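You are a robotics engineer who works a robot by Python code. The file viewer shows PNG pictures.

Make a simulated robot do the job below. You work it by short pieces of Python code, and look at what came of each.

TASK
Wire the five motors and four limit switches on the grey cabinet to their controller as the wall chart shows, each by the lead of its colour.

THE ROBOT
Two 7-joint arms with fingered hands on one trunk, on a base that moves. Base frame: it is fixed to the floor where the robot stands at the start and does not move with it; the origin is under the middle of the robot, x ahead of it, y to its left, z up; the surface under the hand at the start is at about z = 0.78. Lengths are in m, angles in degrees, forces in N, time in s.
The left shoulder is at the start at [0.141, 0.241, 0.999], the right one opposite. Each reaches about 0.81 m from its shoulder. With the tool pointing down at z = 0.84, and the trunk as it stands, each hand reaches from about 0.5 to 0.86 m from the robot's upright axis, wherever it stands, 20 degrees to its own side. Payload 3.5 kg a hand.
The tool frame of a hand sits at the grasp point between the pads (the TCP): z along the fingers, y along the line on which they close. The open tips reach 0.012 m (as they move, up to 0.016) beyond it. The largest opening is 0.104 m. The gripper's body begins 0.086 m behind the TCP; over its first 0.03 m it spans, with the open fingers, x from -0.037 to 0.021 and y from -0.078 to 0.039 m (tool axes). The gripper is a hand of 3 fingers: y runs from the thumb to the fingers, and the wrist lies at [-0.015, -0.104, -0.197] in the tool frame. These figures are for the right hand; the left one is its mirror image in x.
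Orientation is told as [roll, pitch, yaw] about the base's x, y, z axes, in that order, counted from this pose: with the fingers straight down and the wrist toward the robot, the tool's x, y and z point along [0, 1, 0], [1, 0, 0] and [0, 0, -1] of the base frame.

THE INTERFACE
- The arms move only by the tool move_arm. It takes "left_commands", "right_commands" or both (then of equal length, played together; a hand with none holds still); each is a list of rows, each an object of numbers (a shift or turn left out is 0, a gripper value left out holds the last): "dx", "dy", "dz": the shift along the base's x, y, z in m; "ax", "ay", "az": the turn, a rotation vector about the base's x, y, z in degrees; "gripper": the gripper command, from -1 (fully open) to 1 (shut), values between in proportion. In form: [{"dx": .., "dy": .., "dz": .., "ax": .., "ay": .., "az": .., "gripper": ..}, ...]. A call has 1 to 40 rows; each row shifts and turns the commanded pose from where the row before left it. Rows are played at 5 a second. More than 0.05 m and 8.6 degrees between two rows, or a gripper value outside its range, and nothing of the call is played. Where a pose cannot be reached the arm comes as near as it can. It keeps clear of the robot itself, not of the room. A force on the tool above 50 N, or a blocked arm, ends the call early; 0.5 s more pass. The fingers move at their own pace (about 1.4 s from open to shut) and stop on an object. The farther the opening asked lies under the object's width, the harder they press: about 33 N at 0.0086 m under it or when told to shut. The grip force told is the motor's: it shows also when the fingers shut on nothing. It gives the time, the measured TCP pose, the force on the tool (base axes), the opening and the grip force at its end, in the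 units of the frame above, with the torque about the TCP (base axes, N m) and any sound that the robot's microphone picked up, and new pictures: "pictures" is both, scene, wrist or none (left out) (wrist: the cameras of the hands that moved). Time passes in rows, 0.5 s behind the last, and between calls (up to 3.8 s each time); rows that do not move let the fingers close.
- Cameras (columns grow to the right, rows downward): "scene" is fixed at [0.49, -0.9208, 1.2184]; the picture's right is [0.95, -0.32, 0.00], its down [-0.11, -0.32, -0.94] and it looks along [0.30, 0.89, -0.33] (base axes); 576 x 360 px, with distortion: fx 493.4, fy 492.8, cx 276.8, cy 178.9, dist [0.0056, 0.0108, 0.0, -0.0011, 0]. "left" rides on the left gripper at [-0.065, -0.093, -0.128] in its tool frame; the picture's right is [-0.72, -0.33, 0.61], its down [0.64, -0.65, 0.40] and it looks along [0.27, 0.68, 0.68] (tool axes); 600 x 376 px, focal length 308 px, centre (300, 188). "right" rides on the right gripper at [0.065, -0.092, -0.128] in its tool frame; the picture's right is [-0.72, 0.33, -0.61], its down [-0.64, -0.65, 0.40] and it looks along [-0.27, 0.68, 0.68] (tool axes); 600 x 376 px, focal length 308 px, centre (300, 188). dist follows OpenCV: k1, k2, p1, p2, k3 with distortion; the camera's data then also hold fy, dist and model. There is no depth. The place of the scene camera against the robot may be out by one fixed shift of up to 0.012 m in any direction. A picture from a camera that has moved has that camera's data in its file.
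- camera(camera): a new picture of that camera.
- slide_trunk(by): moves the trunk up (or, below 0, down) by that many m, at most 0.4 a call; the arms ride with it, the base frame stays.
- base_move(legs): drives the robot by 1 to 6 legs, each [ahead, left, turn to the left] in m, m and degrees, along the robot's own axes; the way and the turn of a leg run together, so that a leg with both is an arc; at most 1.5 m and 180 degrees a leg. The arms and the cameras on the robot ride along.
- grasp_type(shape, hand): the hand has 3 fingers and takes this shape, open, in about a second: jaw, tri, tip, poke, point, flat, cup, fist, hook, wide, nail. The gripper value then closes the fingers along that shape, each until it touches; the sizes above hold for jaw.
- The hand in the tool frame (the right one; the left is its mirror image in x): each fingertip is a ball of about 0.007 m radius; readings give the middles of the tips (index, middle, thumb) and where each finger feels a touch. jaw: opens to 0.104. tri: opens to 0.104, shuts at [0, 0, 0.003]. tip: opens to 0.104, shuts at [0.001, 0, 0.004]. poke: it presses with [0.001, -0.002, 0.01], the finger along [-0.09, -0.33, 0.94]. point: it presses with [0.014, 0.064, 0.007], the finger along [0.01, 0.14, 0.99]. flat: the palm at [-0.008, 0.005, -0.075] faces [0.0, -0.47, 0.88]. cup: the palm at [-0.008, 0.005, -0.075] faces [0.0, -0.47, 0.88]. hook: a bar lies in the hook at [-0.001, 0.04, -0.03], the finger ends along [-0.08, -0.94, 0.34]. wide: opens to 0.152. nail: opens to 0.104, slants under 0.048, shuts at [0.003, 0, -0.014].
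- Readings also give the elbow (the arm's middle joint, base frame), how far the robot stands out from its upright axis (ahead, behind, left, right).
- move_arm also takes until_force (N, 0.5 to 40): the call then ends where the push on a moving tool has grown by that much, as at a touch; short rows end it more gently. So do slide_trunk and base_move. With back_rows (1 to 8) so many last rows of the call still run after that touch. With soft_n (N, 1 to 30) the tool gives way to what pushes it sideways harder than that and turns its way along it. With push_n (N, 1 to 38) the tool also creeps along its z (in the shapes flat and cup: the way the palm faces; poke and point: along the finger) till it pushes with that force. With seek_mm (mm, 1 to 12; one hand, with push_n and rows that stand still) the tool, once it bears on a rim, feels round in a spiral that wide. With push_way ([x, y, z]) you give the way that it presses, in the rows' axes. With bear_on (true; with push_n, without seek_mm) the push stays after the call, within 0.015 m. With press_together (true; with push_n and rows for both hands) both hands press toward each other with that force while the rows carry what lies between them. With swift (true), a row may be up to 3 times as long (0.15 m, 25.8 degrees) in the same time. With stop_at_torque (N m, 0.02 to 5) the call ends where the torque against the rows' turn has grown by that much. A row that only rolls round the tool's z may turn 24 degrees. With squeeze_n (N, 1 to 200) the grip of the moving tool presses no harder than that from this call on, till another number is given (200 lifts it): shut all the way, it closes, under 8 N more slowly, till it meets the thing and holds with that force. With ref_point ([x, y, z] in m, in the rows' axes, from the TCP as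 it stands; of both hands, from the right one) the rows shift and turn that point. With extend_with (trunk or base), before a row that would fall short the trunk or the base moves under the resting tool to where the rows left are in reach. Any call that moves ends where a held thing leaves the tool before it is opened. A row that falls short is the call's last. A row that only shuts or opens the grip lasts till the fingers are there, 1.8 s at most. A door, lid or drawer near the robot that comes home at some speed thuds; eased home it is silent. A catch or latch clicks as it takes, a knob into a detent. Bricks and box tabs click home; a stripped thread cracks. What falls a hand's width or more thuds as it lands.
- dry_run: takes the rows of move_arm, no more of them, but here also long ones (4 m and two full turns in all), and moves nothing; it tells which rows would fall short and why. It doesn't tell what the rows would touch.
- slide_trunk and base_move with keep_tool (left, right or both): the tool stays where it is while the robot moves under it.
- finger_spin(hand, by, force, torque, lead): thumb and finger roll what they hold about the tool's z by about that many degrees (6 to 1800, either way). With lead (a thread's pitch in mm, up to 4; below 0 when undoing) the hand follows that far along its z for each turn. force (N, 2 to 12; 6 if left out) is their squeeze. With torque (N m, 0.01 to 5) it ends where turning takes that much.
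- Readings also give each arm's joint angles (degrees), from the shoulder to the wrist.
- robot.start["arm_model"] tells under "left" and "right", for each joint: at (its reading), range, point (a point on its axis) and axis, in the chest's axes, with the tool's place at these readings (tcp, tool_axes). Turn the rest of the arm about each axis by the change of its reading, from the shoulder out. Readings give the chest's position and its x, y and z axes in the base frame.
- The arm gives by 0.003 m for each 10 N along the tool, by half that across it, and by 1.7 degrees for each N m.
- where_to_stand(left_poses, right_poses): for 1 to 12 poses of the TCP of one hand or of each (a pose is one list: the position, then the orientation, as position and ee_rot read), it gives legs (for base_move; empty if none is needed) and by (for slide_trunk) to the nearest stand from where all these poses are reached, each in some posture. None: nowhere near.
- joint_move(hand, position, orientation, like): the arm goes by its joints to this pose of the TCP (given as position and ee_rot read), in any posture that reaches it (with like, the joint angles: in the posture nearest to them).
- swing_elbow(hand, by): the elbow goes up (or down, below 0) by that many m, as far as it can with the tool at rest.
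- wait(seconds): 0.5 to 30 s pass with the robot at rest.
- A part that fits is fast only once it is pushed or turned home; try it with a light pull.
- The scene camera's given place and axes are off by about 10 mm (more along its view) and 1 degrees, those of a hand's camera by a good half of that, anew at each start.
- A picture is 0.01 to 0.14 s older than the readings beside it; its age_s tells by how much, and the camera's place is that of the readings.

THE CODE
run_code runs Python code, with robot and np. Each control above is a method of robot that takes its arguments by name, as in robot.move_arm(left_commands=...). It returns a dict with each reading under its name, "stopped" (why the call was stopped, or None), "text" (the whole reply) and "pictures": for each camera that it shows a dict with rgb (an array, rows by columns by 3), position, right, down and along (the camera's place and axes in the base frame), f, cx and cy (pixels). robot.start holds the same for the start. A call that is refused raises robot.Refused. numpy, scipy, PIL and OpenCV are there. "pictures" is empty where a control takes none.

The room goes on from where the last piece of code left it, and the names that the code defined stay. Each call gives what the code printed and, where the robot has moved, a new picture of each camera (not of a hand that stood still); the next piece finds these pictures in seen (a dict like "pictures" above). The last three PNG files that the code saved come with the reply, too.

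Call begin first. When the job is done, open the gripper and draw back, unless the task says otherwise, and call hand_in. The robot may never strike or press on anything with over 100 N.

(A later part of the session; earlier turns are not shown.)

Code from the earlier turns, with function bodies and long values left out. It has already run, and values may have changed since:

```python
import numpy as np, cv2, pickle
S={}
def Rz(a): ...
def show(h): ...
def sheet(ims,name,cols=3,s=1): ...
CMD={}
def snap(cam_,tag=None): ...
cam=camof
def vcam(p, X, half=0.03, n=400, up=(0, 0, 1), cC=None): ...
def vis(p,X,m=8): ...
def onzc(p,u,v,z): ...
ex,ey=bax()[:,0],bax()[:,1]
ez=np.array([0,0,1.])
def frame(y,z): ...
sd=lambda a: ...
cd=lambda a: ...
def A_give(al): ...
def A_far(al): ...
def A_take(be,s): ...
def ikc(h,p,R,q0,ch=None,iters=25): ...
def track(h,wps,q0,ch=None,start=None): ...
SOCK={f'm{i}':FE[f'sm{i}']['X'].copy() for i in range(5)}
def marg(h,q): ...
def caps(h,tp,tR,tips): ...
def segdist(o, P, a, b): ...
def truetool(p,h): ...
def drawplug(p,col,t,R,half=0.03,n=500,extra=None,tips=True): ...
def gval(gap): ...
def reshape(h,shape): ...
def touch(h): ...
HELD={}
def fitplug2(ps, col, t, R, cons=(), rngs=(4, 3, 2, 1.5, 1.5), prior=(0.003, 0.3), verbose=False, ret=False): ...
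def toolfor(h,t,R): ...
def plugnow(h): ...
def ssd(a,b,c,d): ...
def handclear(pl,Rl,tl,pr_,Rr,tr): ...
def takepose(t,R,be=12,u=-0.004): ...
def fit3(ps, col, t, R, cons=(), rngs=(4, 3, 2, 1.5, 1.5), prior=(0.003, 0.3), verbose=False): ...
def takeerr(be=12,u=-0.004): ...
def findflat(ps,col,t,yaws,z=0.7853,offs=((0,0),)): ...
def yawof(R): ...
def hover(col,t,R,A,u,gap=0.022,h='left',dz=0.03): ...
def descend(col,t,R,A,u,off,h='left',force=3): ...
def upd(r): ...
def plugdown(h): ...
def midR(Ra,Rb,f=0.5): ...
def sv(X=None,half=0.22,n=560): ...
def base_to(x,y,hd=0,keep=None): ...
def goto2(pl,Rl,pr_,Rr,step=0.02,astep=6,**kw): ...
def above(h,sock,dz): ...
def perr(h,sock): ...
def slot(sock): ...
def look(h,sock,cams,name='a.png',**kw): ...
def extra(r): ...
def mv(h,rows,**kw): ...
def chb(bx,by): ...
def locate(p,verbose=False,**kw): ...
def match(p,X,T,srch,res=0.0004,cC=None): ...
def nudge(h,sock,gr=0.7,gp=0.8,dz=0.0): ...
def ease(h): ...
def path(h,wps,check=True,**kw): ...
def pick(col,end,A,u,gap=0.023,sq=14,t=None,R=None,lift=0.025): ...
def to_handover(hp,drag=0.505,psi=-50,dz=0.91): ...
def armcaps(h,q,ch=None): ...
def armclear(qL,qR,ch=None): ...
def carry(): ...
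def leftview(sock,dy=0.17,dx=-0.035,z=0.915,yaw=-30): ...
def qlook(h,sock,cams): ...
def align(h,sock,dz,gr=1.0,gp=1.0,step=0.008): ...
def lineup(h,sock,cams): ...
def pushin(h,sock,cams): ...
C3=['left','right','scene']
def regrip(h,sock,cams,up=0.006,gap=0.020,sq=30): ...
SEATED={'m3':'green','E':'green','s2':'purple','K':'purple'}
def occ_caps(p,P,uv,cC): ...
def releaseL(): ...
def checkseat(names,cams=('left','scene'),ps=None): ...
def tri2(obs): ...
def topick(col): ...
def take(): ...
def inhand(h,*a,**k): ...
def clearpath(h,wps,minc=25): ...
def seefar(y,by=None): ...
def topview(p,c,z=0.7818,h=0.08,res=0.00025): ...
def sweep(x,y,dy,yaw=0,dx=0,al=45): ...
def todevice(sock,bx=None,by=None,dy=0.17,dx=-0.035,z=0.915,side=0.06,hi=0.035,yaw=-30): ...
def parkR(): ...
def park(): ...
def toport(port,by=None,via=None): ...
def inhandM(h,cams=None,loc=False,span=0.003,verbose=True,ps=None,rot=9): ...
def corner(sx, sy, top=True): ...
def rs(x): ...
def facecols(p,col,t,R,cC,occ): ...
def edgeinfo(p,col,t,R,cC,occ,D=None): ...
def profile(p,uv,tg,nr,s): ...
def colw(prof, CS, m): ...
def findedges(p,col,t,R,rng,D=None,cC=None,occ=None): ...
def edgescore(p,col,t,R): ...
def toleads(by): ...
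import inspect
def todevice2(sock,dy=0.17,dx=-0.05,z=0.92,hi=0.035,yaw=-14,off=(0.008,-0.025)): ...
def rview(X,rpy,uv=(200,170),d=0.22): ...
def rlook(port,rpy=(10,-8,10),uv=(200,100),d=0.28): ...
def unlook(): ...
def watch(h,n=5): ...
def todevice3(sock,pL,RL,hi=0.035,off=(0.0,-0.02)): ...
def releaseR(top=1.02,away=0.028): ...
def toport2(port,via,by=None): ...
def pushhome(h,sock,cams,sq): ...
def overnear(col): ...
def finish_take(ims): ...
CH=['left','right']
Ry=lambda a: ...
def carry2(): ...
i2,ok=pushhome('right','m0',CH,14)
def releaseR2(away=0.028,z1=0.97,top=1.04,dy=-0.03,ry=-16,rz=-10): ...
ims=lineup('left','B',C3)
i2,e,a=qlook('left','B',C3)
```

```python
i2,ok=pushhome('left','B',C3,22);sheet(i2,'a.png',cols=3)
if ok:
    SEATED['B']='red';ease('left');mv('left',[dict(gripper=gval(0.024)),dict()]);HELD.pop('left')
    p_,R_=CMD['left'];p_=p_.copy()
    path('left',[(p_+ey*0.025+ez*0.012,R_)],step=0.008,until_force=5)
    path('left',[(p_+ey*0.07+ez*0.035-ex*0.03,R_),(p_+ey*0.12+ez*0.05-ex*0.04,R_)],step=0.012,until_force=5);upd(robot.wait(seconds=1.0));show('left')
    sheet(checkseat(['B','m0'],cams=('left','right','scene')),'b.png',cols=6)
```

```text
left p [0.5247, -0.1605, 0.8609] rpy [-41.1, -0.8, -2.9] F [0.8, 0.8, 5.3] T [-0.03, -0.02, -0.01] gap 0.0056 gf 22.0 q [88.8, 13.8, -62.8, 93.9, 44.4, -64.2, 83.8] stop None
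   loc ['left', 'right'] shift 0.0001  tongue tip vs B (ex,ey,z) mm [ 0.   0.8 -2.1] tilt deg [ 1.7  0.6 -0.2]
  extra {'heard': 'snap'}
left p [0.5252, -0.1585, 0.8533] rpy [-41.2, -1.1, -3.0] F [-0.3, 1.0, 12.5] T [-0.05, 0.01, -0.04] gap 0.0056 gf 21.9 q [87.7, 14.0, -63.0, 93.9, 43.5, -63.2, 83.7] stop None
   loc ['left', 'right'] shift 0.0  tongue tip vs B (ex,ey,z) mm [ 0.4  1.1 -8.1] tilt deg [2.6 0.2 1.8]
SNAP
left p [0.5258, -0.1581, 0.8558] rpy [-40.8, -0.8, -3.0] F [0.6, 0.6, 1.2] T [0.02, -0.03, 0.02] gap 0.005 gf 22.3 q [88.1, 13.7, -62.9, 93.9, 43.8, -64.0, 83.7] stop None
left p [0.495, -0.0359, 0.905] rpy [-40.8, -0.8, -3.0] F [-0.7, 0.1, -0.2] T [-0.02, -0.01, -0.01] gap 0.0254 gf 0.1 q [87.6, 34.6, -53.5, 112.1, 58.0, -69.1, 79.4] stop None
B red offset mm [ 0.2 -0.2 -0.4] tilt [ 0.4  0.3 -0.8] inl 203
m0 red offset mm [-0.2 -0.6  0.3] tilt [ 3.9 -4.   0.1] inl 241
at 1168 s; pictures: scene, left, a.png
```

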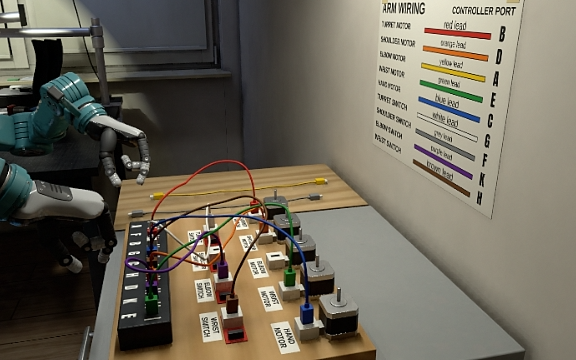

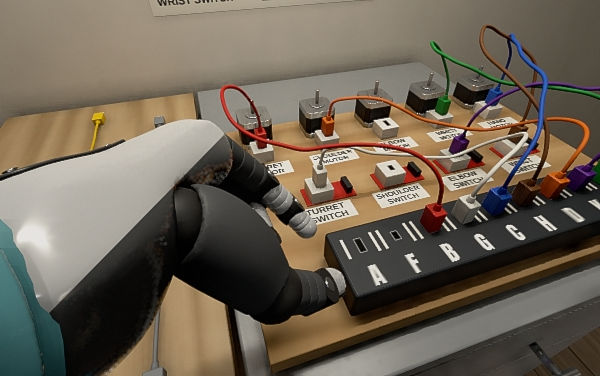

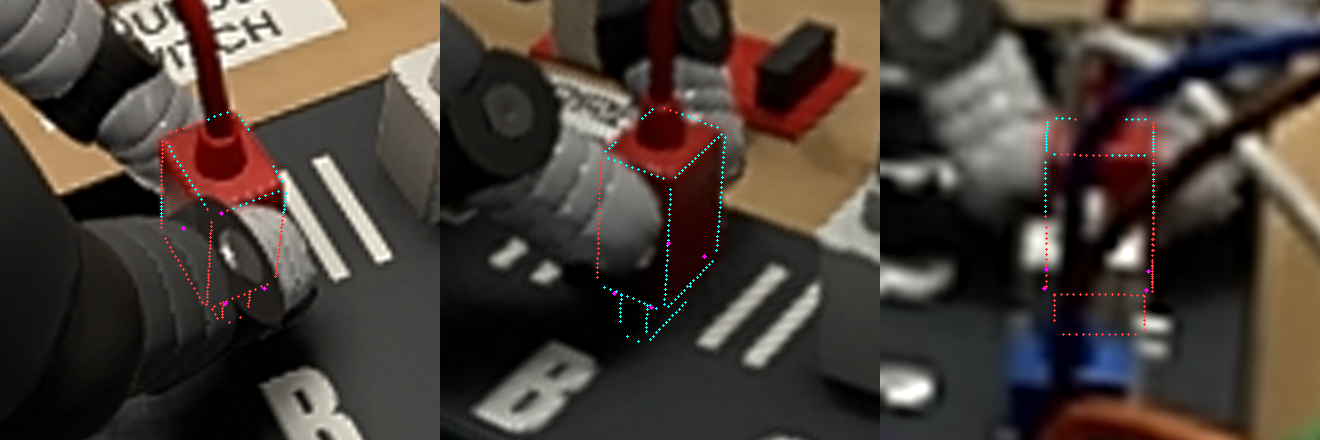

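```python
pl=snap('left');locate(pl);psn=snap('scene')
def trace(p,col,roi=None):
    rgb=p['rgb'].astype(float);r,g,b=rgb[...,0],rgb[...,1],rgb[...,2]
    m={'red':(r>70)&(r>2.6*g)&(r>2.6*b),'orange':(r>110)&(r>1.6*g)&(r<2.9*g)&(r>3.5*b),'green':(g>50)&(g>1.5*r)&(g>1.4*b),'blue':(b>60)&(b>1.7*r)&(b>1.3*g),'purple':(b>60)&(r>1.4*g)&(b>1.7*g)}[col]
    return cv2.distanceTransform((~m).astype(np.uint8),cv2.DIST_L2,3)
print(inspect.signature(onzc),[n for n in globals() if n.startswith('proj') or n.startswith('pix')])
for uv in[(160,200),(175,186),(195,172),(215,162),(235,162),(250,175)]:
    o=cam(psn)[0];d=onzc(psn,*uv,0.8)-o;d/=np.linalg.norm(d)
    ys=np.arange(-0.2,0.08,0.002);P=o+d*((ys-o[1])/d[1])[:,None]
    c,Rc=cam(pl)[:2];Q=(P-c)@Rc;u=pl['cx']+pl['f']*Q[:,0]/Q[:,2];v=pl['cy']+pl['f']*Q[:,1]/Q[:,2]
    D=trace(pl,'red');ok_=(Q[:,2]>0)&(u>0)&(u<599)&(v>0)&(v<375);dd=np.where(ok_,D[np.clip(v,0,375).astype(int),np.clip(u,0,599).astype(int)],99)
    print(uv,P[dd.argmin()].round(3),dd.min())
unlook();toleads(0.09)
t2,R2=overnear('grey')
```

```text
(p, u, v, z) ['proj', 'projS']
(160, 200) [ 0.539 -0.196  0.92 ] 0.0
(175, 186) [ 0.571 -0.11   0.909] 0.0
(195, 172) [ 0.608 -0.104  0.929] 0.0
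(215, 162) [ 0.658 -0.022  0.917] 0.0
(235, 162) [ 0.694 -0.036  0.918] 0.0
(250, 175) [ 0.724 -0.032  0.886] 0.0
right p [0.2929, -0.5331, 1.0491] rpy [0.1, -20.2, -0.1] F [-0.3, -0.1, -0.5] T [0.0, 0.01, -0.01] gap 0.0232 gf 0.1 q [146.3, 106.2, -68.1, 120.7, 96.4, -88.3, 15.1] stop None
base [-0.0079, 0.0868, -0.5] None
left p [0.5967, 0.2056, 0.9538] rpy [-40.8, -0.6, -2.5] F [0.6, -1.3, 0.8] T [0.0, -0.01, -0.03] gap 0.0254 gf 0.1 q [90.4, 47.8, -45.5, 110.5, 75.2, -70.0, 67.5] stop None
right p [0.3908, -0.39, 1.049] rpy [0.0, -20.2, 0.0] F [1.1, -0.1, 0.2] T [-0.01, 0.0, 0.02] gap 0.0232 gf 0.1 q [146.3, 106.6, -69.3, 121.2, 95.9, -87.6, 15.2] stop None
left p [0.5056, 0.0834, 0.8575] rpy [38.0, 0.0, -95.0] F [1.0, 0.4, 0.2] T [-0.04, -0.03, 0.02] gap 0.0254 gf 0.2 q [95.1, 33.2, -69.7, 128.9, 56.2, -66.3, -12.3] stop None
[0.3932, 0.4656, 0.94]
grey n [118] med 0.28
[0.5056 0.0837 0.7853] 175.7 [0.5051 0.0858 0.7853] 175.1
at 1180 s; pictures: scene, right, left, a.png
```

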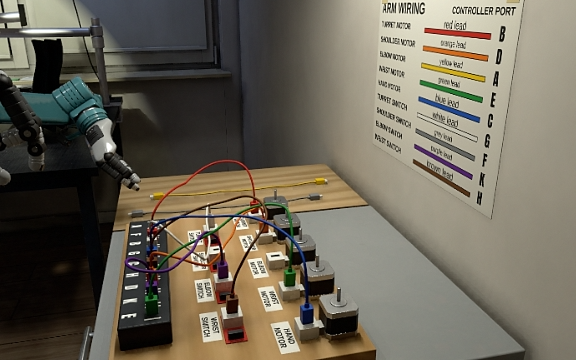

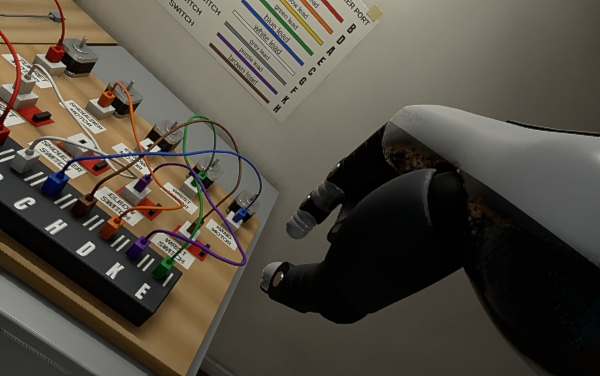

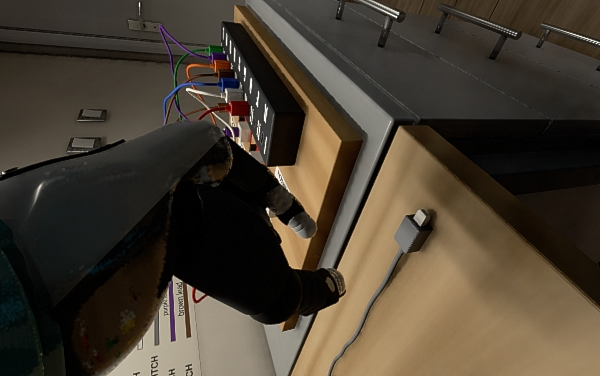

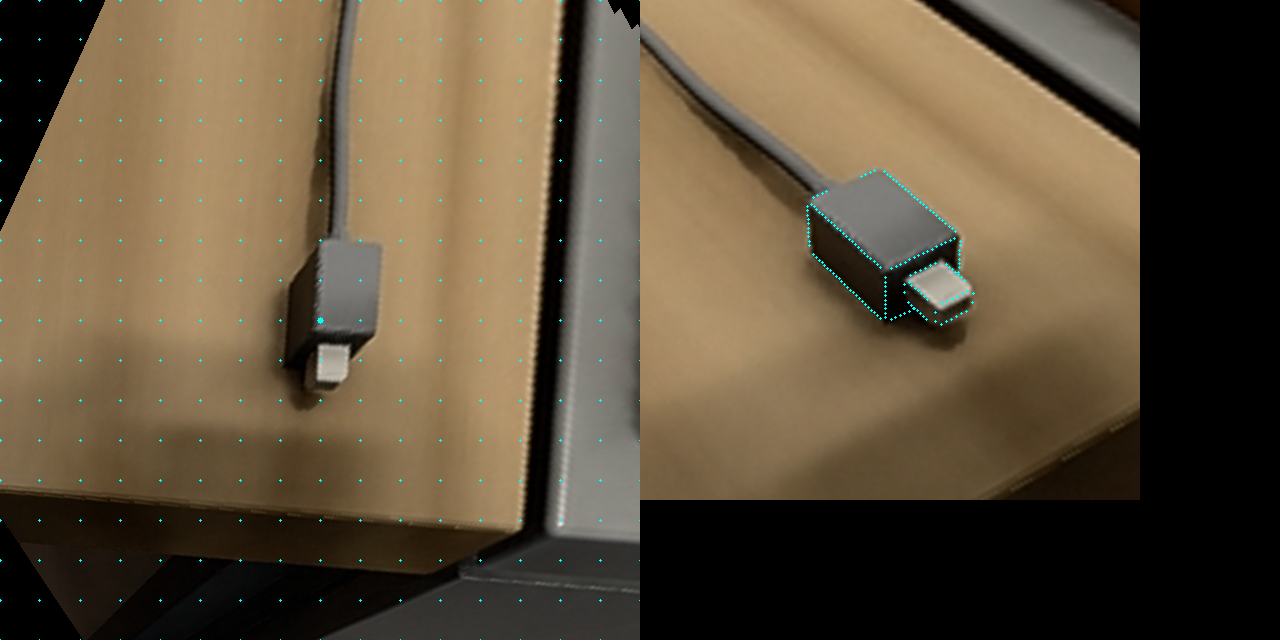

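```python
ims=pick('grey','n',A_give(38),0.0035,gap=0.022,t=t2,R=R2);sheet(ims,'c.png',cols=3)
ims=to_handover([0.525,0.12,0.95],drag=0.50,dz=0.92)
sheet(ims+[sv(np.array([0.7,0.1,0.88]),0.3,600)],'a.png',cols=3)
```

```text
grey n [112] med 0.27
flat-prev [-0.5 -0.2  0. ] yaw 175.8 free-flat [ 0.3 -0.3 -0.3] true-cmd [ 1.  -3.5  0.9]
left p [0.4999, 0.0839, 0.7925] rpy [38.0, -0.1, -94.5] F [0.5, 0.7, 0.8] T [0.02, 0.02, 0.02] gap 0.0216 gf 0.0 q [86.2, 34.3, -74.8, 129.6, 44.3, -62.2, -11.6] stop None
[None, None, [-0.0024, -0.0215, 0.0115]]
tips z [np.float64(0.7888), np.float64(0.7902)]
left p [0.5, 0.0837, 0.7928] rpy [38.0, -0.2, -94.5] F [0.6, -0.7, 1.4] T [-0.03, -0.02, 0.0] gap 0.011 gf 6.0 q [86.2, 34.3, -74.7, 129.6, 44.2, -62.1, -11.6] stop None
left p [0.4994, 0.0861, 0.8164] rpy [38.0, -0.1, -94.5] F [0.2, -0.1, -0.8] T [0.01, -0.03, -0.05] gap 0.0116 gf 5.8 q [89.1, 34.0, -72.6, 130.5, 48.2, -64.5, -11.2] stop None
[[-0.0006, 0.0062, 0.0045], None, [0.0007, -0.0093, 0.0038]]
grey n [75] med 0.2 inl 62 shift [[0.0, -0.0, -0.0]]
  in-hand change mm [-1.4 -1.9 -4. ] deg(plug axes) [-1.  -0.5 -1. ] tips in plug [-0.  11.8  0.8] [  1.1 -12.7   2.7]
left p [0.5228, 0.1194, 0.9544] rpy [38.3, -0.7, -139.0] F [-0.8, 0.0, -0.5] T [-0.03, 0.03, 0.02] gap 0.0116 gf 6.6 q [99.2, 33.0, -51.8, 99.4, 114.4, -79.3, -83.1] stop None
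right p [0.5261, 0.0559, 0.9514] rpy [-37.6, 89.9, -99.2] F [-0.6, 0.6, 0.2] T [-0.01, 0.02, -0.02] gap 0.0263 gf 0.0 q [110.9, 33.2, -80.5, 79.4, 139.2, -82.6, 108.6] stop None
elbow [0.3917, -0.3008, 1.0105]
grey n [67, 71] med 0.27 inl 112 shift [[0.4, -0.0, -0.4], [-1.4, 0.1, 0.6]]
  in-hand change mm [-0.6  0.8  1. ] deg(plug axes) [ 1.5 -4.   2.9] tips in plug [ 1.6 12.1  1.9] [  1.4 -13.3   3.5]
at 1200 s; pictures: scene, right, left, c.png, b.png, a.png
```

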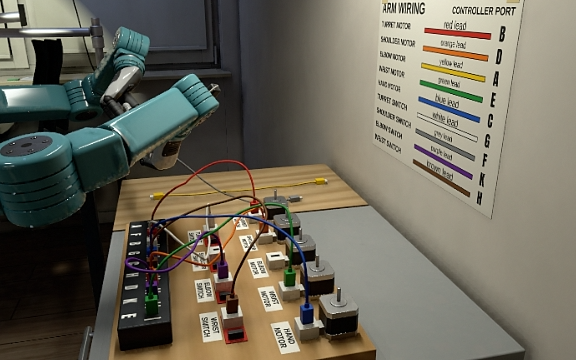

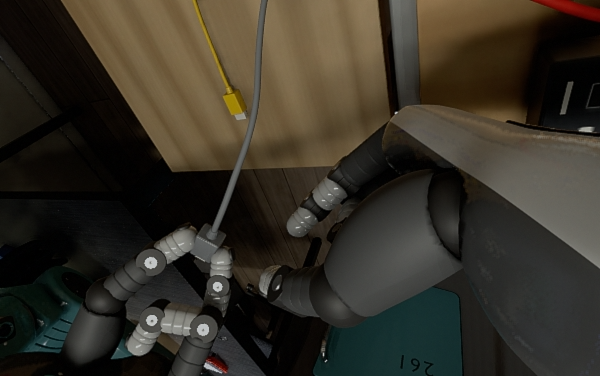

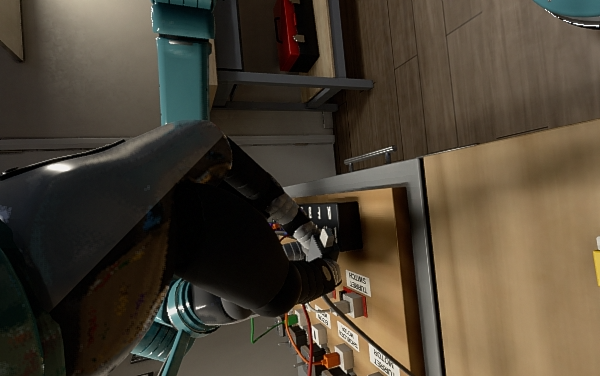

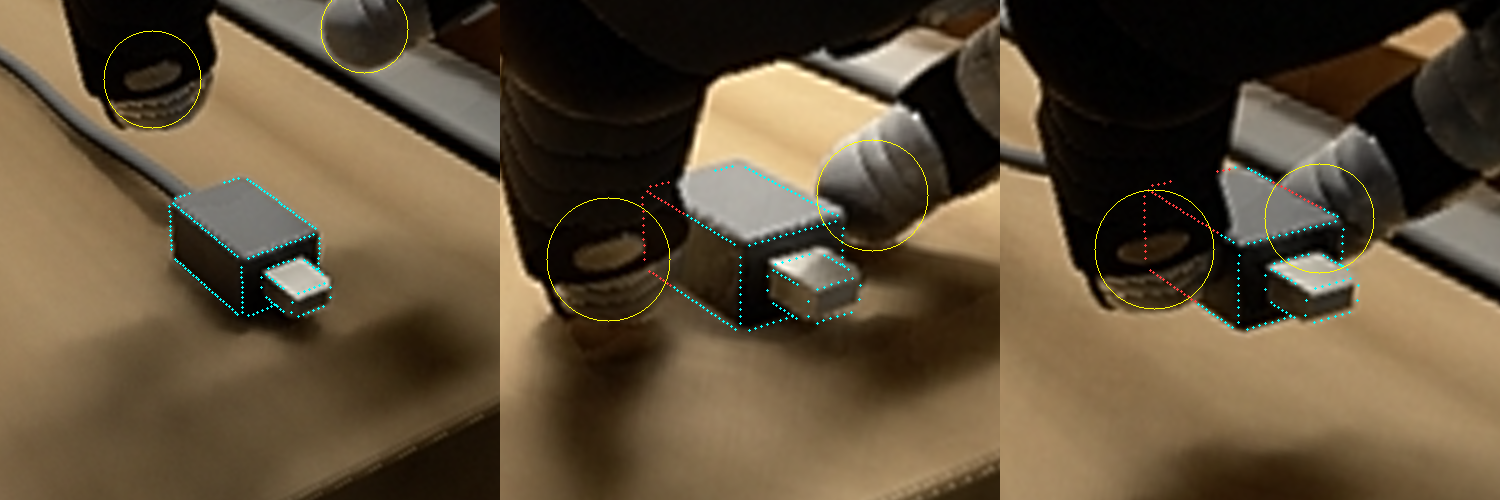

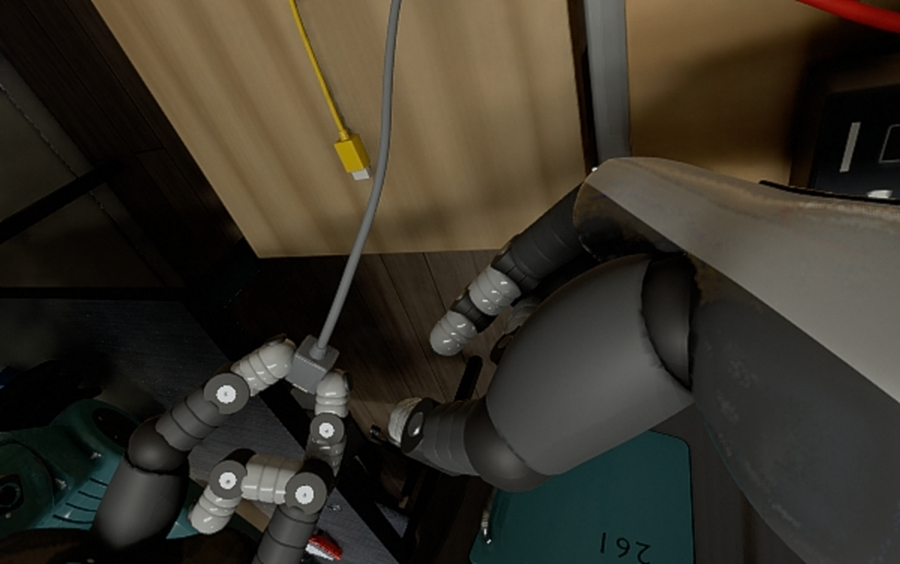

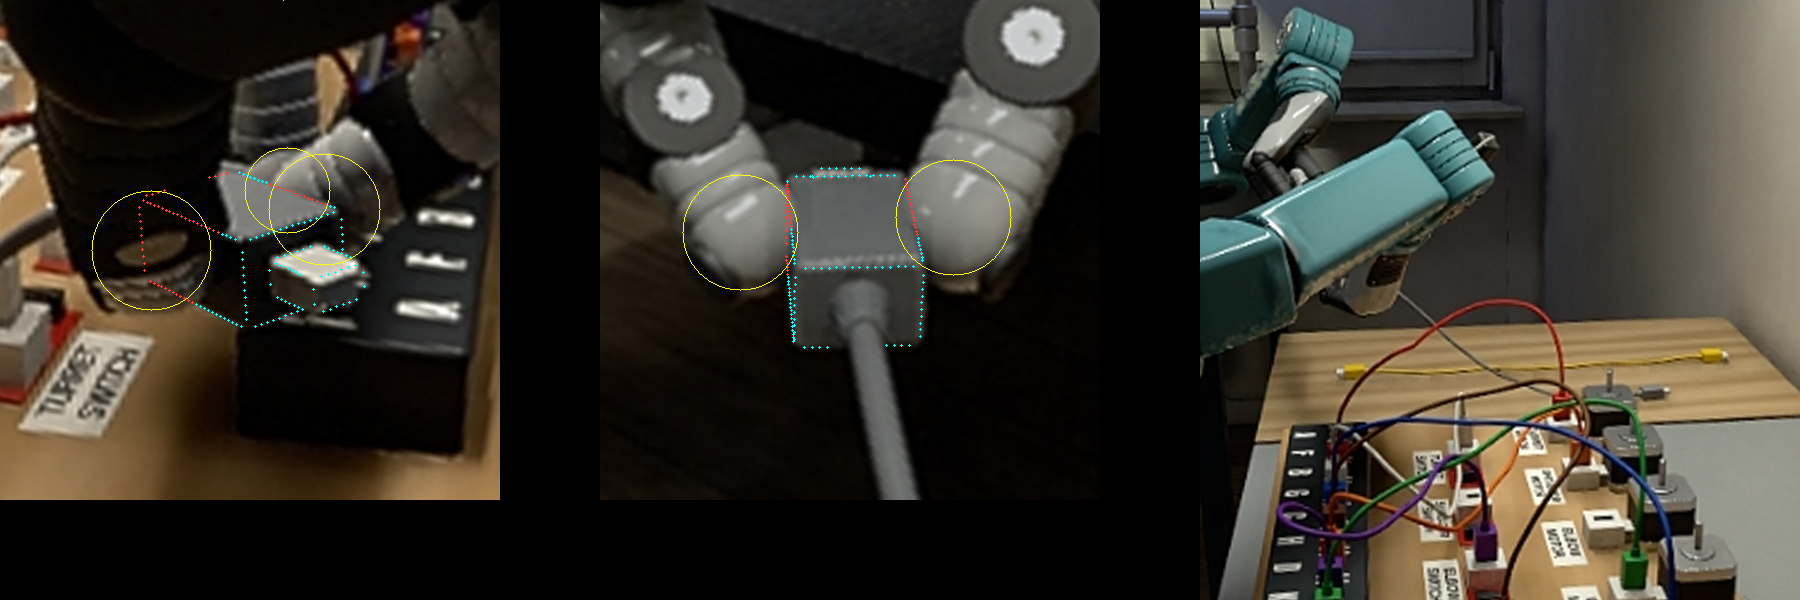

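```python
takeerr.__defaults__=(12,-0.005)
ims=take();sheet(ims,'a.png',cols=2)
upd(robot.swing_elbow(hand='right',by=0.03));print(S['right_elbow'])
p=seefar(0.065,by=0.05);print(S['right_fingertips'],S['right_elbow'])
```

```text
right tips in plug [-42.8  40.7 -12.7] [-41.4  41.3  25.4]
grey n [69, 68] med 0.45 inl 88 shift [[-0.1, -0.3, -0.1], [0.1, 0.3, 0.1]]
  in-hand change mm [ 0.7 -0.4  1.1] deg(plug axes) [0.3 0.5 5.5] tips in plug [ 4.  12.1  2.1] [  1.3 -13.2   3.9]
  right tips in plug [-19.3  12.2 -18.3] [-21.2  12.3  19.8]
grey n [74, 38] med 0.22 inl 95 shift [[0.3, 0.0, -0.3], [-2.2, -0.0, 0.3]]
  in-hand change mm [ 0.1  0.  -1.2] deg(plug axes) [-3.   1.  -6.5] tips in plug [ 1.9 12.4  1.8] [  0.8 -12.8   3.6]
  right tips in plug [ -3.5   1.5 -21. ] [-5.7 -0.7 17. ]
err [0.6059 0.3812 2.3174]
grey n [72, 44] med 0.23 inl 96 shift [[0.4, 0.0, -0.5], [-0.5, -0.0, 0.9]]
  in-hand change mm [ 0.2 -0.1  0.4] deg(plug axes) [0.4 0.1 0.3] tips in plug [ 2.4 12.4  1.8] [  1.1 -12.7   3.9]
  right tips in plug [ -4.5   1.2 -19.5] [-6.7 -0.8 18.5]
right p [0.5311, 0.1117, 0.9457] rpy [-152.4, 85.8, 151.5] F [-0.7, -0.8, 0.2] T [0.01, -0.03, 0.0] gap 0.009 gf 10.2 q [108.8, 20.5, -79.5, 66.4, 140.6, -87.0, 104.9] stop None
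[[0.0019, 0.006, 0.0043], None, [0.0008, -0.0071, 0.0033]] [[0.0004, 0.0094, 0.0041], [-0.0085, -0.0028, -0.0563], [-0.0001, -0.0124, 0.0025]]
right p [0.5312, 0.1116, 0.9457] rpy [-152.6, 85.7, 151.3] F [-0.7, -0.9, -0.3] T [0.02, 0.03, -0.02] gap 0.009 gf 9.8 q [108.8, 20.5, -79.5, 66.3, 140.6, -87.0, 104.9] stop None
[[0.0004, 0.0094, 0.0041], [-0.008, -0.0017, -0.0588], [-0.0001, -0.0124, 0.0025]]
multi [9.1, 9.1, 9.1, 9.0, 9.0, 9.0, 8.7, 8.1, 7.5, 6.6, 6.4, 6.0, 3.9] moved [ 0.7 -0.6 -1.3] [ 0.7 -2.8 -0.5]
grey n [60, 54] med 0.25 inl 92 shift [[0.1, 0.0, 0.0], [-0.1, -0.0, -0.0]]
  in-hand change mm [ 0.1 -0.2 -0.2] deg(plug axes) [1.  0.1 0.2] tips in plug [ -3.9   0.8 -11. ] [-4.9  1.3 10.9]
[0.4167, -0.2371, 1.027]
  arm clearance (53, 0, 3)
base [0.0696, 0.0509, -0.5] None
  arm clearance (45, 10, 14)
left p [0.7604, 0.0949, 0.8633] rpy [45.0, -0.4, -89.9] F [0.5, -0.2, -0.1] T [-0.04, -0.01, 0.02] gap 0.0268 gf 0.0 q [92.2, 30.2, -63.1, 95.8, 62.2, -54.3, -42.9] stop None
right p [0.5307, 0.1144, 0.946] rpy [-152.5, 85.8, 151.2] F [-0.9, -0.2, -0.3] T [0.0, -0.01, 0.01] gap 0.009 gf 9.6 q [118.1, 25.6, -94.5, 89.8, 151.1, -66.3, 107.9] stop None
[[0.0004, 0.0094, 0.0041], [-0.008, -0.0017, -0.0588], [-0.0001, -0.0124, 0.0025]] [0.4837, -0.2981, 1.0399]
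at 1220 s; pictures: scene, right, left, a.png, b.png
```

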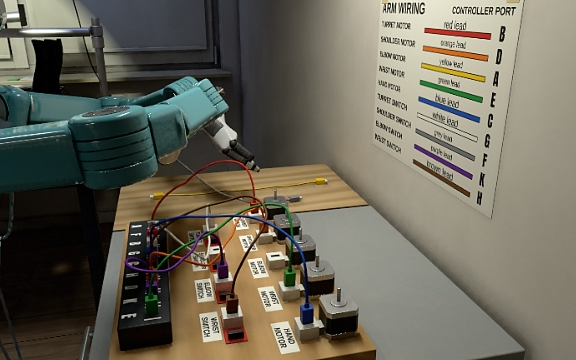

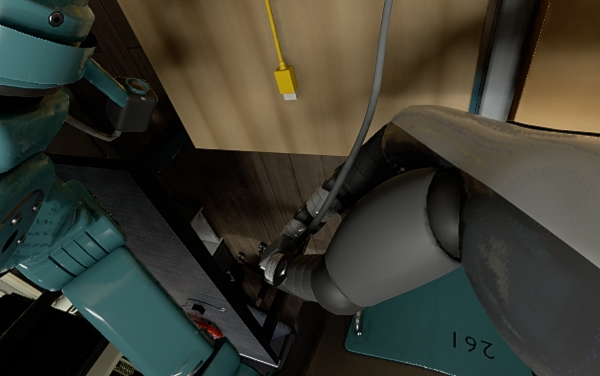

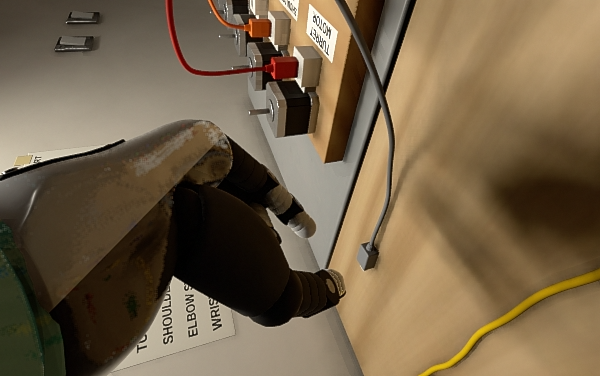

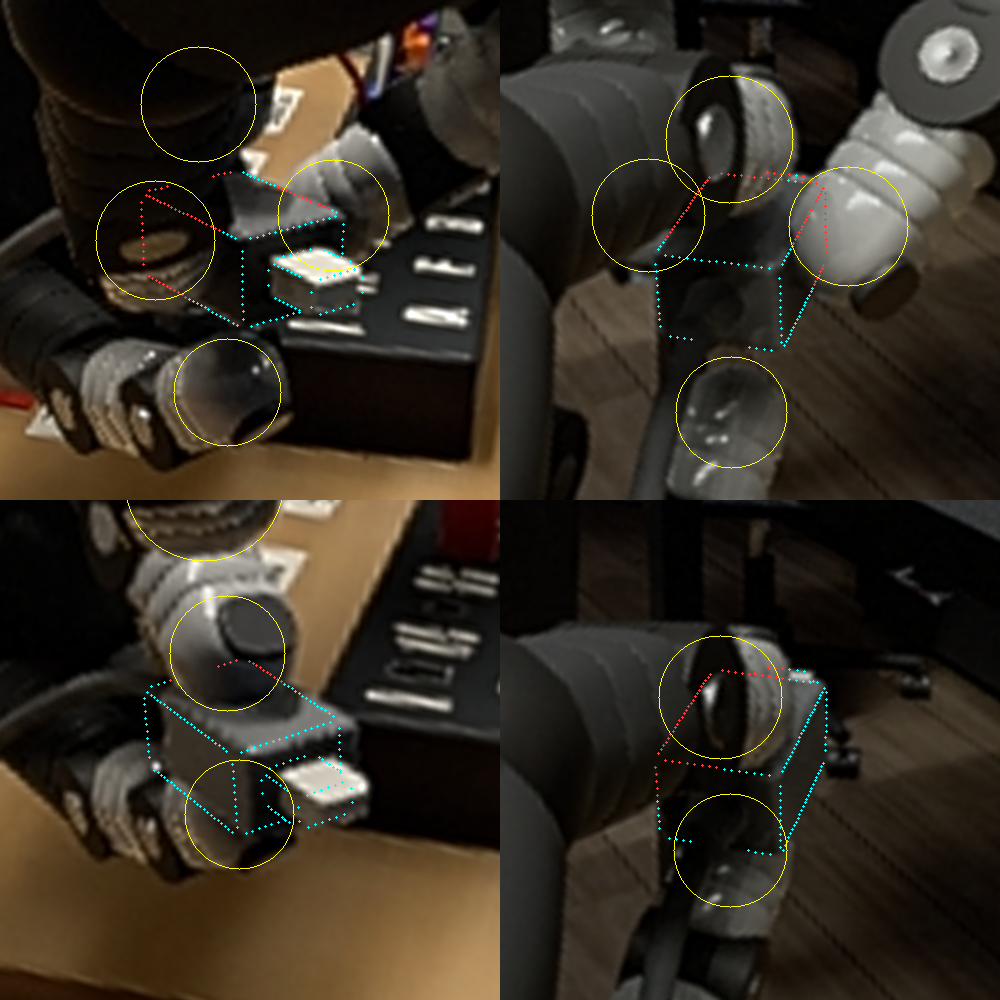

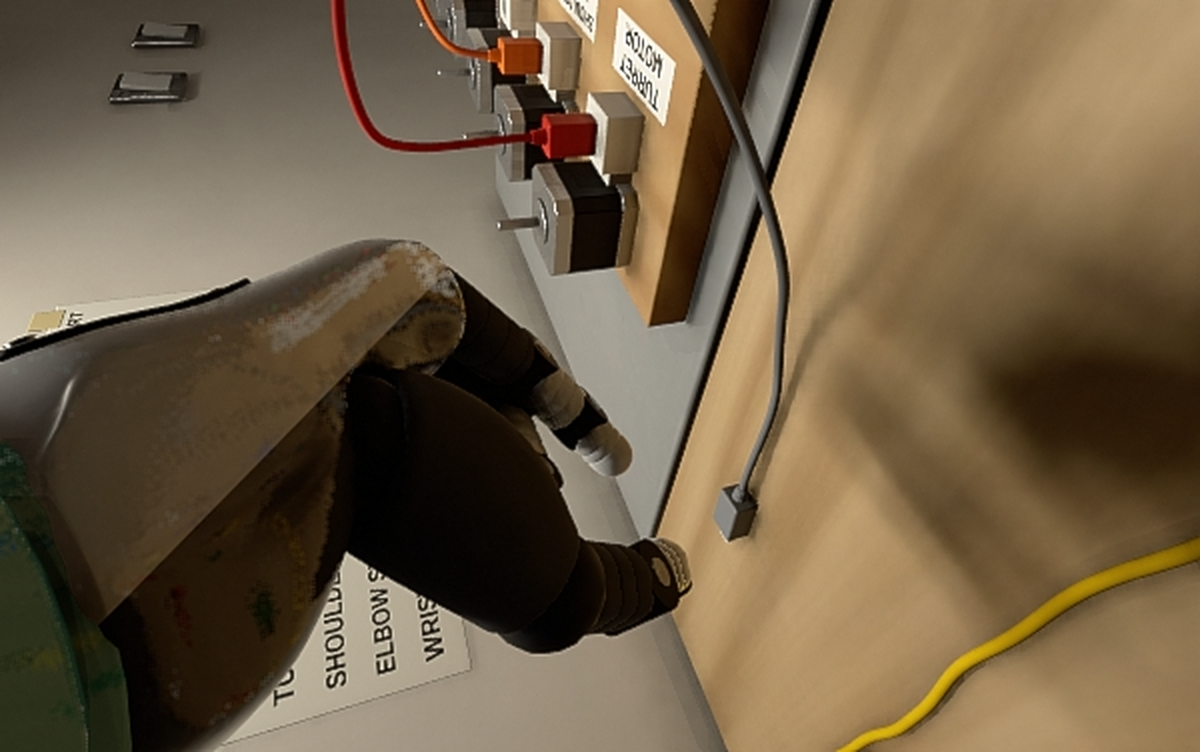

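```python
t,R=findflat([p],'grey',onzc(p,367,256,0.7865),(-15,-5,5,20))
w=[(t+[-0.03,0,0.06],R@A_far(50)),(t+[0,0,0.005],R@A_far(50))];clearpath('left',w)
path('left',w[:1])
ims=pick('grey','f',A_far(50),-0.005,gap=0.022,sq=15,t=t,R=R)
sheet(ims,'a.png',cols=3);show('right');print(S['left_fingertips'])
```

```text
scores [np.float64(13.9), np.float64(13.8), np.float64(13.8), np.float64(13.8)] [0.8501 0.0555 0.7853] 1.8
  arm clearance (40, 13, 14)
grey n [100] med 0.51
flat-prev [0.2 0.6 0. ] yaw 1.0 free-flat [-0.5  0.2  0.2] true-cmd [-0.9 -0.9 -0.5]
left p [0.8435, 0.0572, 0.7906] rpy [50.1, 0.1, -88.7] F [-0.3, 0.1, 2.4] T [-0.02, -0.01, -0.01] gap 0.0211 gf 0.1 q [89.7, 16.1, -68.1, 68.3, 59.7, -38.0, -56.1] stop None
[[-0.003, 0.0218, 0.0124], None, [-0.0042, -0.0221, 0.0113]]
tips z [np.float64(0.7869), np.float64(0.7885)]
left p [0.8427, 0.0587, 0.7892] rpy [50.1, 0.0, -88.7] F [-0.1, -1.9, 2.8] T [-0.04, -0.03, -0.01] gap 0.0127 gf 14.9 q [89.6, 16.2, -68.1, 68.3, 59.8, -37.9, -56.2] stop None
left p [0.8446, 0.0568, 0.8143] rpy [50.1, 0.1, -88.7] F [0.2, 0.3, -0.3] T [-0.03, 0.0, 0.0] gap 0.0113 gf 7.1 q [91.9, 16.1, -67.2, 69.1, 60.6, -40.7, -55.6] stop None
[[-0.0016, 0.0072, 0.0045], None, [0.0002, -0.008, 0.0038]]
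grey n [49] med 0.23 inl 43 shift [[0.0, -0.0, -0.0]]
  in-hand change mm [-2.  -1.4 -5.4] deg(plug axes) [ 2.3 -3.3  5.3] tips in plug [ -0.6 -12.3  -0.4] [ 1.1 12.5  0.6]
right p [0.5307, 0.1144, 0.946] rpy [-152.5, 85.8, 151.3] F [-0.5, 0.3, -0.8] T [0.0, -0.03, 0.02] gap 0.009 gf 10.4 q [118.2, 25.6, -94.5, 89.9, 151.2, -66.3, 108.0] stop None
[[-0.0013, 0.0106, 0.0049], [0.0097, -0.002, -0.0592], [-0.0002, -0.0142, 0.0032]]
at 1229 s; pictures: scene, left, a.png
```

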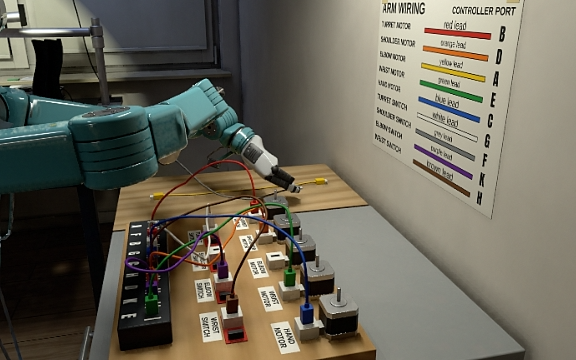

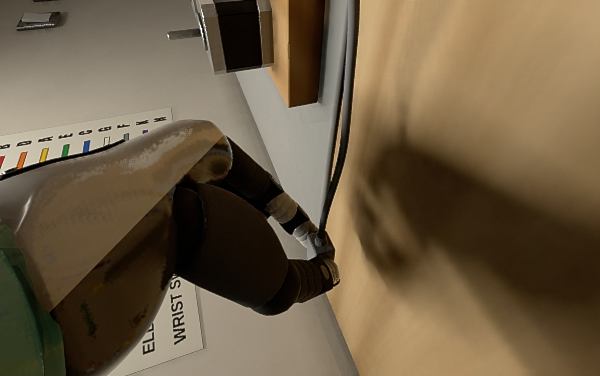

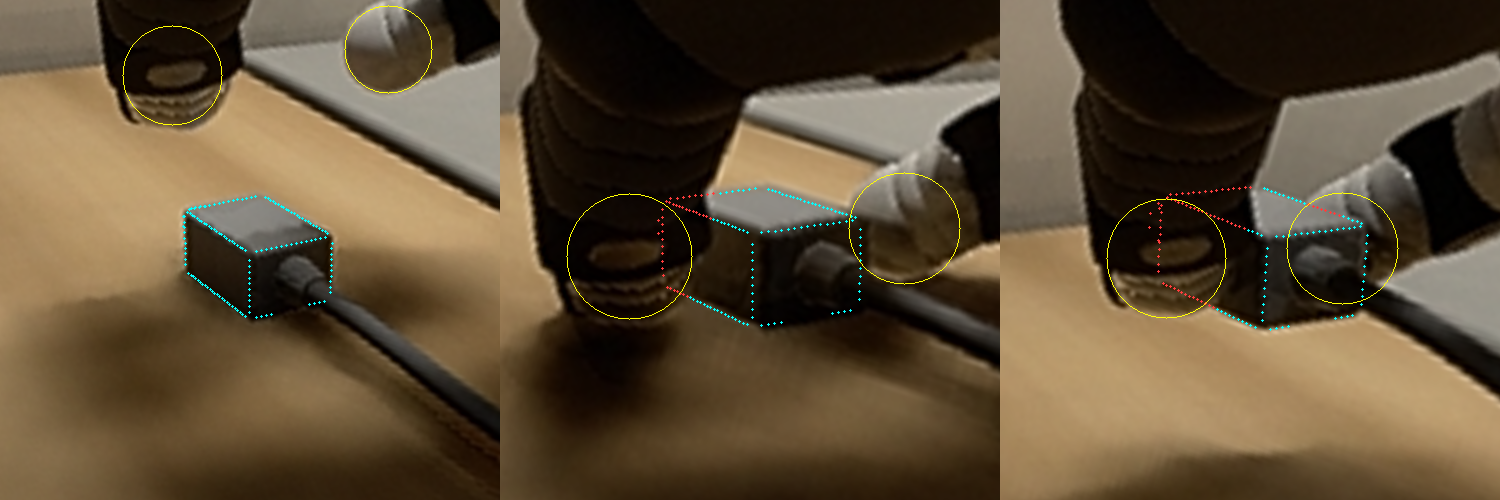

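```python
path('left',[(CMD['left'][0]+[-0.003,0.01,0.03],CMD['left'][1])],step=0.01)
base_to(0.07,0.13)
carry2()
```

```text
base [0.0663, 0.1311, -0.6] None
(50, 9, 9)
(155, 2, 2)
(178, 2, 8)
(127, 0, 8)
left p [0.6259, 0.2563, 0.9509] rpy [-43.1, -5.1, -26.9] F [0.5, -0.5, -0.9] T [0.01, 0.03, 0.0] gap 0.0109 gf 6.8 q [85.6, 52.1, -42.6, 106.9, 101.0, -65.0, 34.5] stop None
right p [0.6252, 0.0743, 0.9593] rpy [8.6, -1.3, 85.0] F [0.1, -0.2, 0.3] T [0.01, 0.01, 0.0] gap 0.009 gf 10.1 q [113.2, 25.9, -65.4, 79.0, 113.5, -85.8, -24.1] stop None
multi [11.4, 11.4, 11.4, 11.3, 11.2, 10.2, 10.2, 9.2, 9.1, 9.1, 8.7, 8.2, 5.0] moved [-0.2  0.5  0.5] [-2.5 -1.3  0.6]
grey n [71, 57] med 0.17 inl 108 shift [[-0.0, -0.0, 0.0], [0.1, 0.1, -0.1]]
  in-hand change mm [ 0.  -0.1 -0. ] deg(plug axes) [0.4 0.7 0.5] tips in plug [ -4.4   1.3 -10.4] [-5.1  0.9 11.4]
multi [10.2, 9.8, 9.1, 8.2, 8.1, 8.0, 8.0, 7.7, 7.7, 7.3, 7.1, 6.8, 6.7] moved [0.8 1.5 2.9] [-1.3  1.  -2.4]
grey n [37, 84] med 0.2 inl 99 shift [[-0.0, -0.0, -0.0], [1.0, 0.1, 0.3]]
  in-hand change mm [-0.4  0.4 -0.1] deg(plug axes) [-2.7  2.5 -0.9] tips in plug [ -2.2 -10.3   0.3] [-2.6 14.3  2.4]
multi [10.5, 10.5, 10.4, 10.2, 10.2, 10.1, 9.9, 9.9, 9.8, 9.1, 9.1, 9.0, 7.9] moved [ 0.5 -0.4  0.2] [ 2.7 -2.6  1. ]
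grey n [35, 85] med 0.31 inl 86 shift [[-0.0, -0.0, -0.0], [0.6, 0.1, 0.3]]
  in-hand change mm [ 0.1 -0.1  0.1] deg(plug axes) [ 0.4 -0.2  0.1] tips in plug [ -3.  -10.7   0.7] [-2.9 14.   1.5]
left p [0.6275, 0.2549, 0.9499] rpy [-43.2, -4.9, -26.7] F [0.5, 0.1, 0.0] T [-0.01, 0.0, 0.01] gap 0.0109 gf 7.0 q [85.5, 52.1, -43.2, 106.7, 101.1, -64.6, 34.4] stop None
right p [0.6264, 0.0753, 0.9569] rpy [8.7, -1.3, 85.0] F [-0.4, -0.6, -0.2] T [-0.01, 0.03, 0.03] gap 0.009 gf 10.2 q [142.8, 25.6, -115.2, 78.8, 153.5, -64.2, -45.1] stop None
[[-0.0013, 0.0106, 0.0049], [0.0097, -0.002, -0.0592], [-0.001, -0.014, 0.0031]] [[0.0004, 0.0094, 0.0041], [-0.008, -0.0017, -0.0588], [-0.0001, -0.0124, 0.0025]]
at 1247 s; pictures: scene, right, left, a.png, b.png
```

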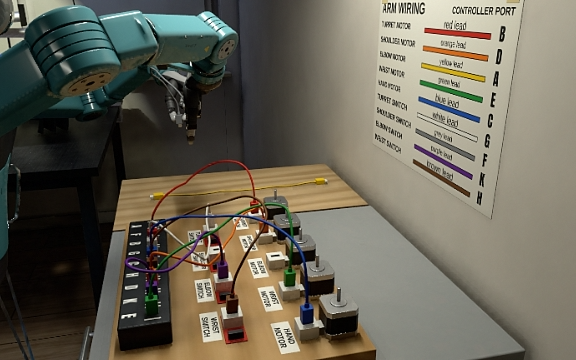

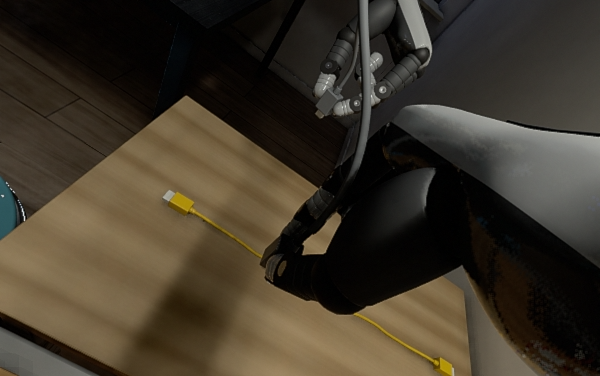

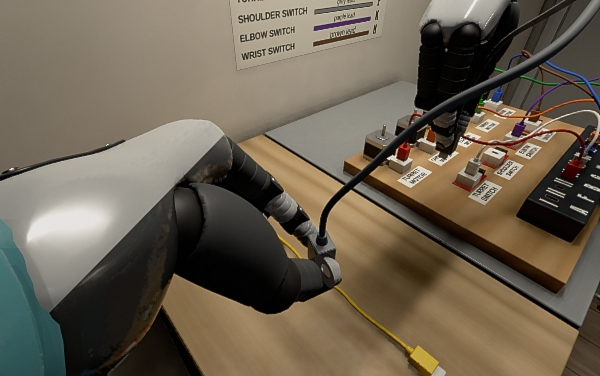

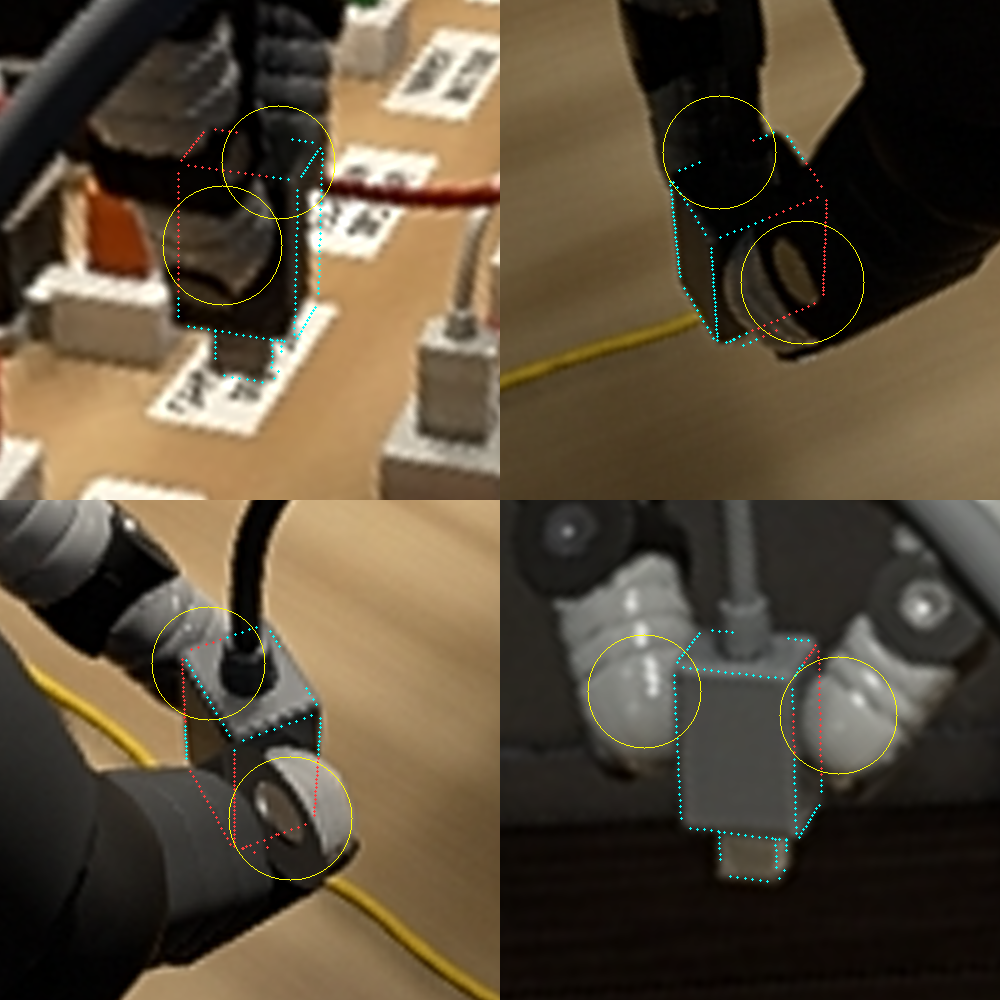

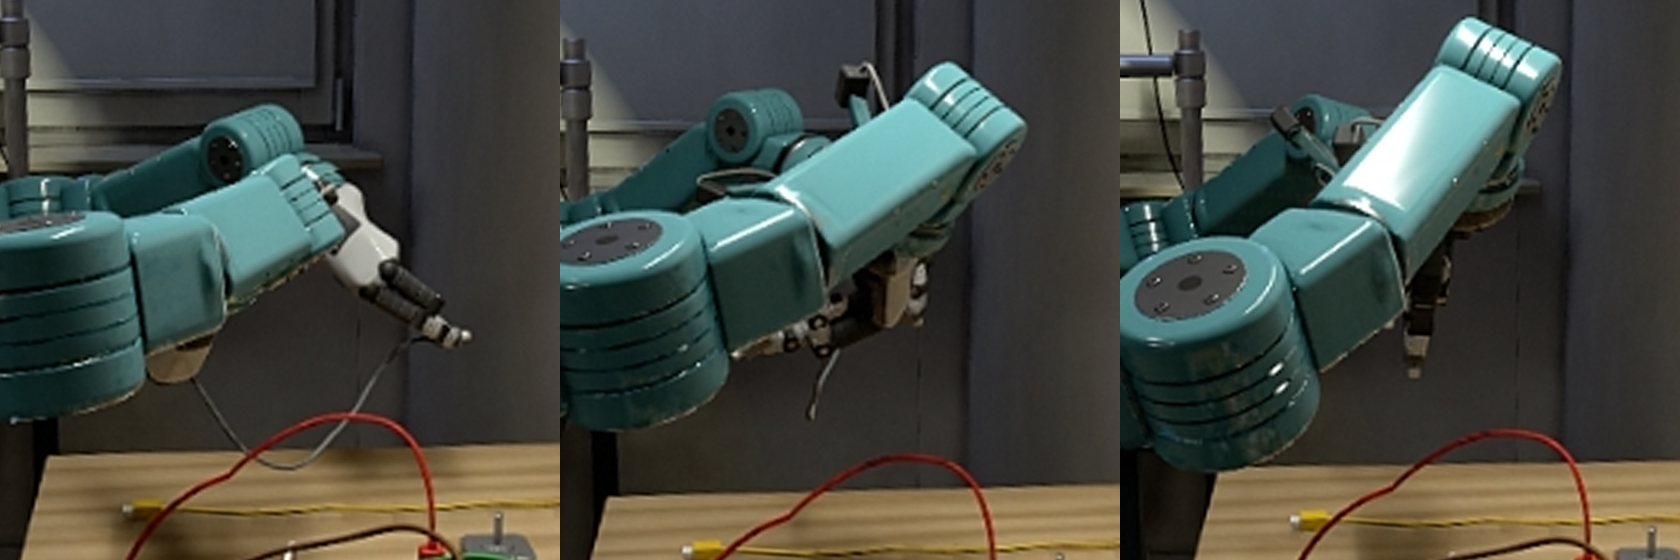

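```python
RR=above('right','s1',0.035)[1];pL,RL=leftview('s1',0.15,-0.06,0.975,-14)
goto2(np.array([0.60,0.22,0.985]),RL,np.array([0.66,0.045,0.985]),RR)
base_to(0.04,-0.02);print(S['right_elbow'],CMD['left'][0],CMD['right'][0])
goto2(pL+[0,0.015,0],RL,np.array([0.648,-0.165,0.975]),RR,step=0.012);upd(robot.wait(seconds=1.0));show('left');show('right');print(S['right_elbow'])
pl=snap('left');locate(pl);pr=snap('right');locate(pr);psn=snap('scene')
X=SOCK['s1']+[0,0,0.02]
sheet([vcam(q,X,0.08,600)[0] for q in(pl,pr,psn)],'a.png',cols=3)
```

```text
base [0.0405, -0.0201, -0.5] None
[0.4336, -0.3686, 1.1191] [0.5707 0.0676 0.9859] [ 0.6334 -0.1097  0.985 ]
left p [0.5627, -0.0319, 0.9749] rpy [-42.3, -2.7, -16.8] F [0.9, -0.1, -0.2] T [0.01, 0.02, 0.02] gap 0.011 gf 6.6 q [99.0, 35.4, -54.0, 119.8, 73.6, -68.8, 79.1] stop None
right p [0.6502, -0.1637, 0.9766] rpy [9.8, -1.8, 82.9] F [-0.1, 0.5, 0.3] T [0.01, 0.04, 0.01] gap 0.009 gf 10.8 q [132.7, 30.1, -98.7, 60.3, 141.4, -84.2, -47.8] stop None
[0.435, -0.3909, 1.0975]
at 1255 s; pictures: scene, right, left, a.png
```

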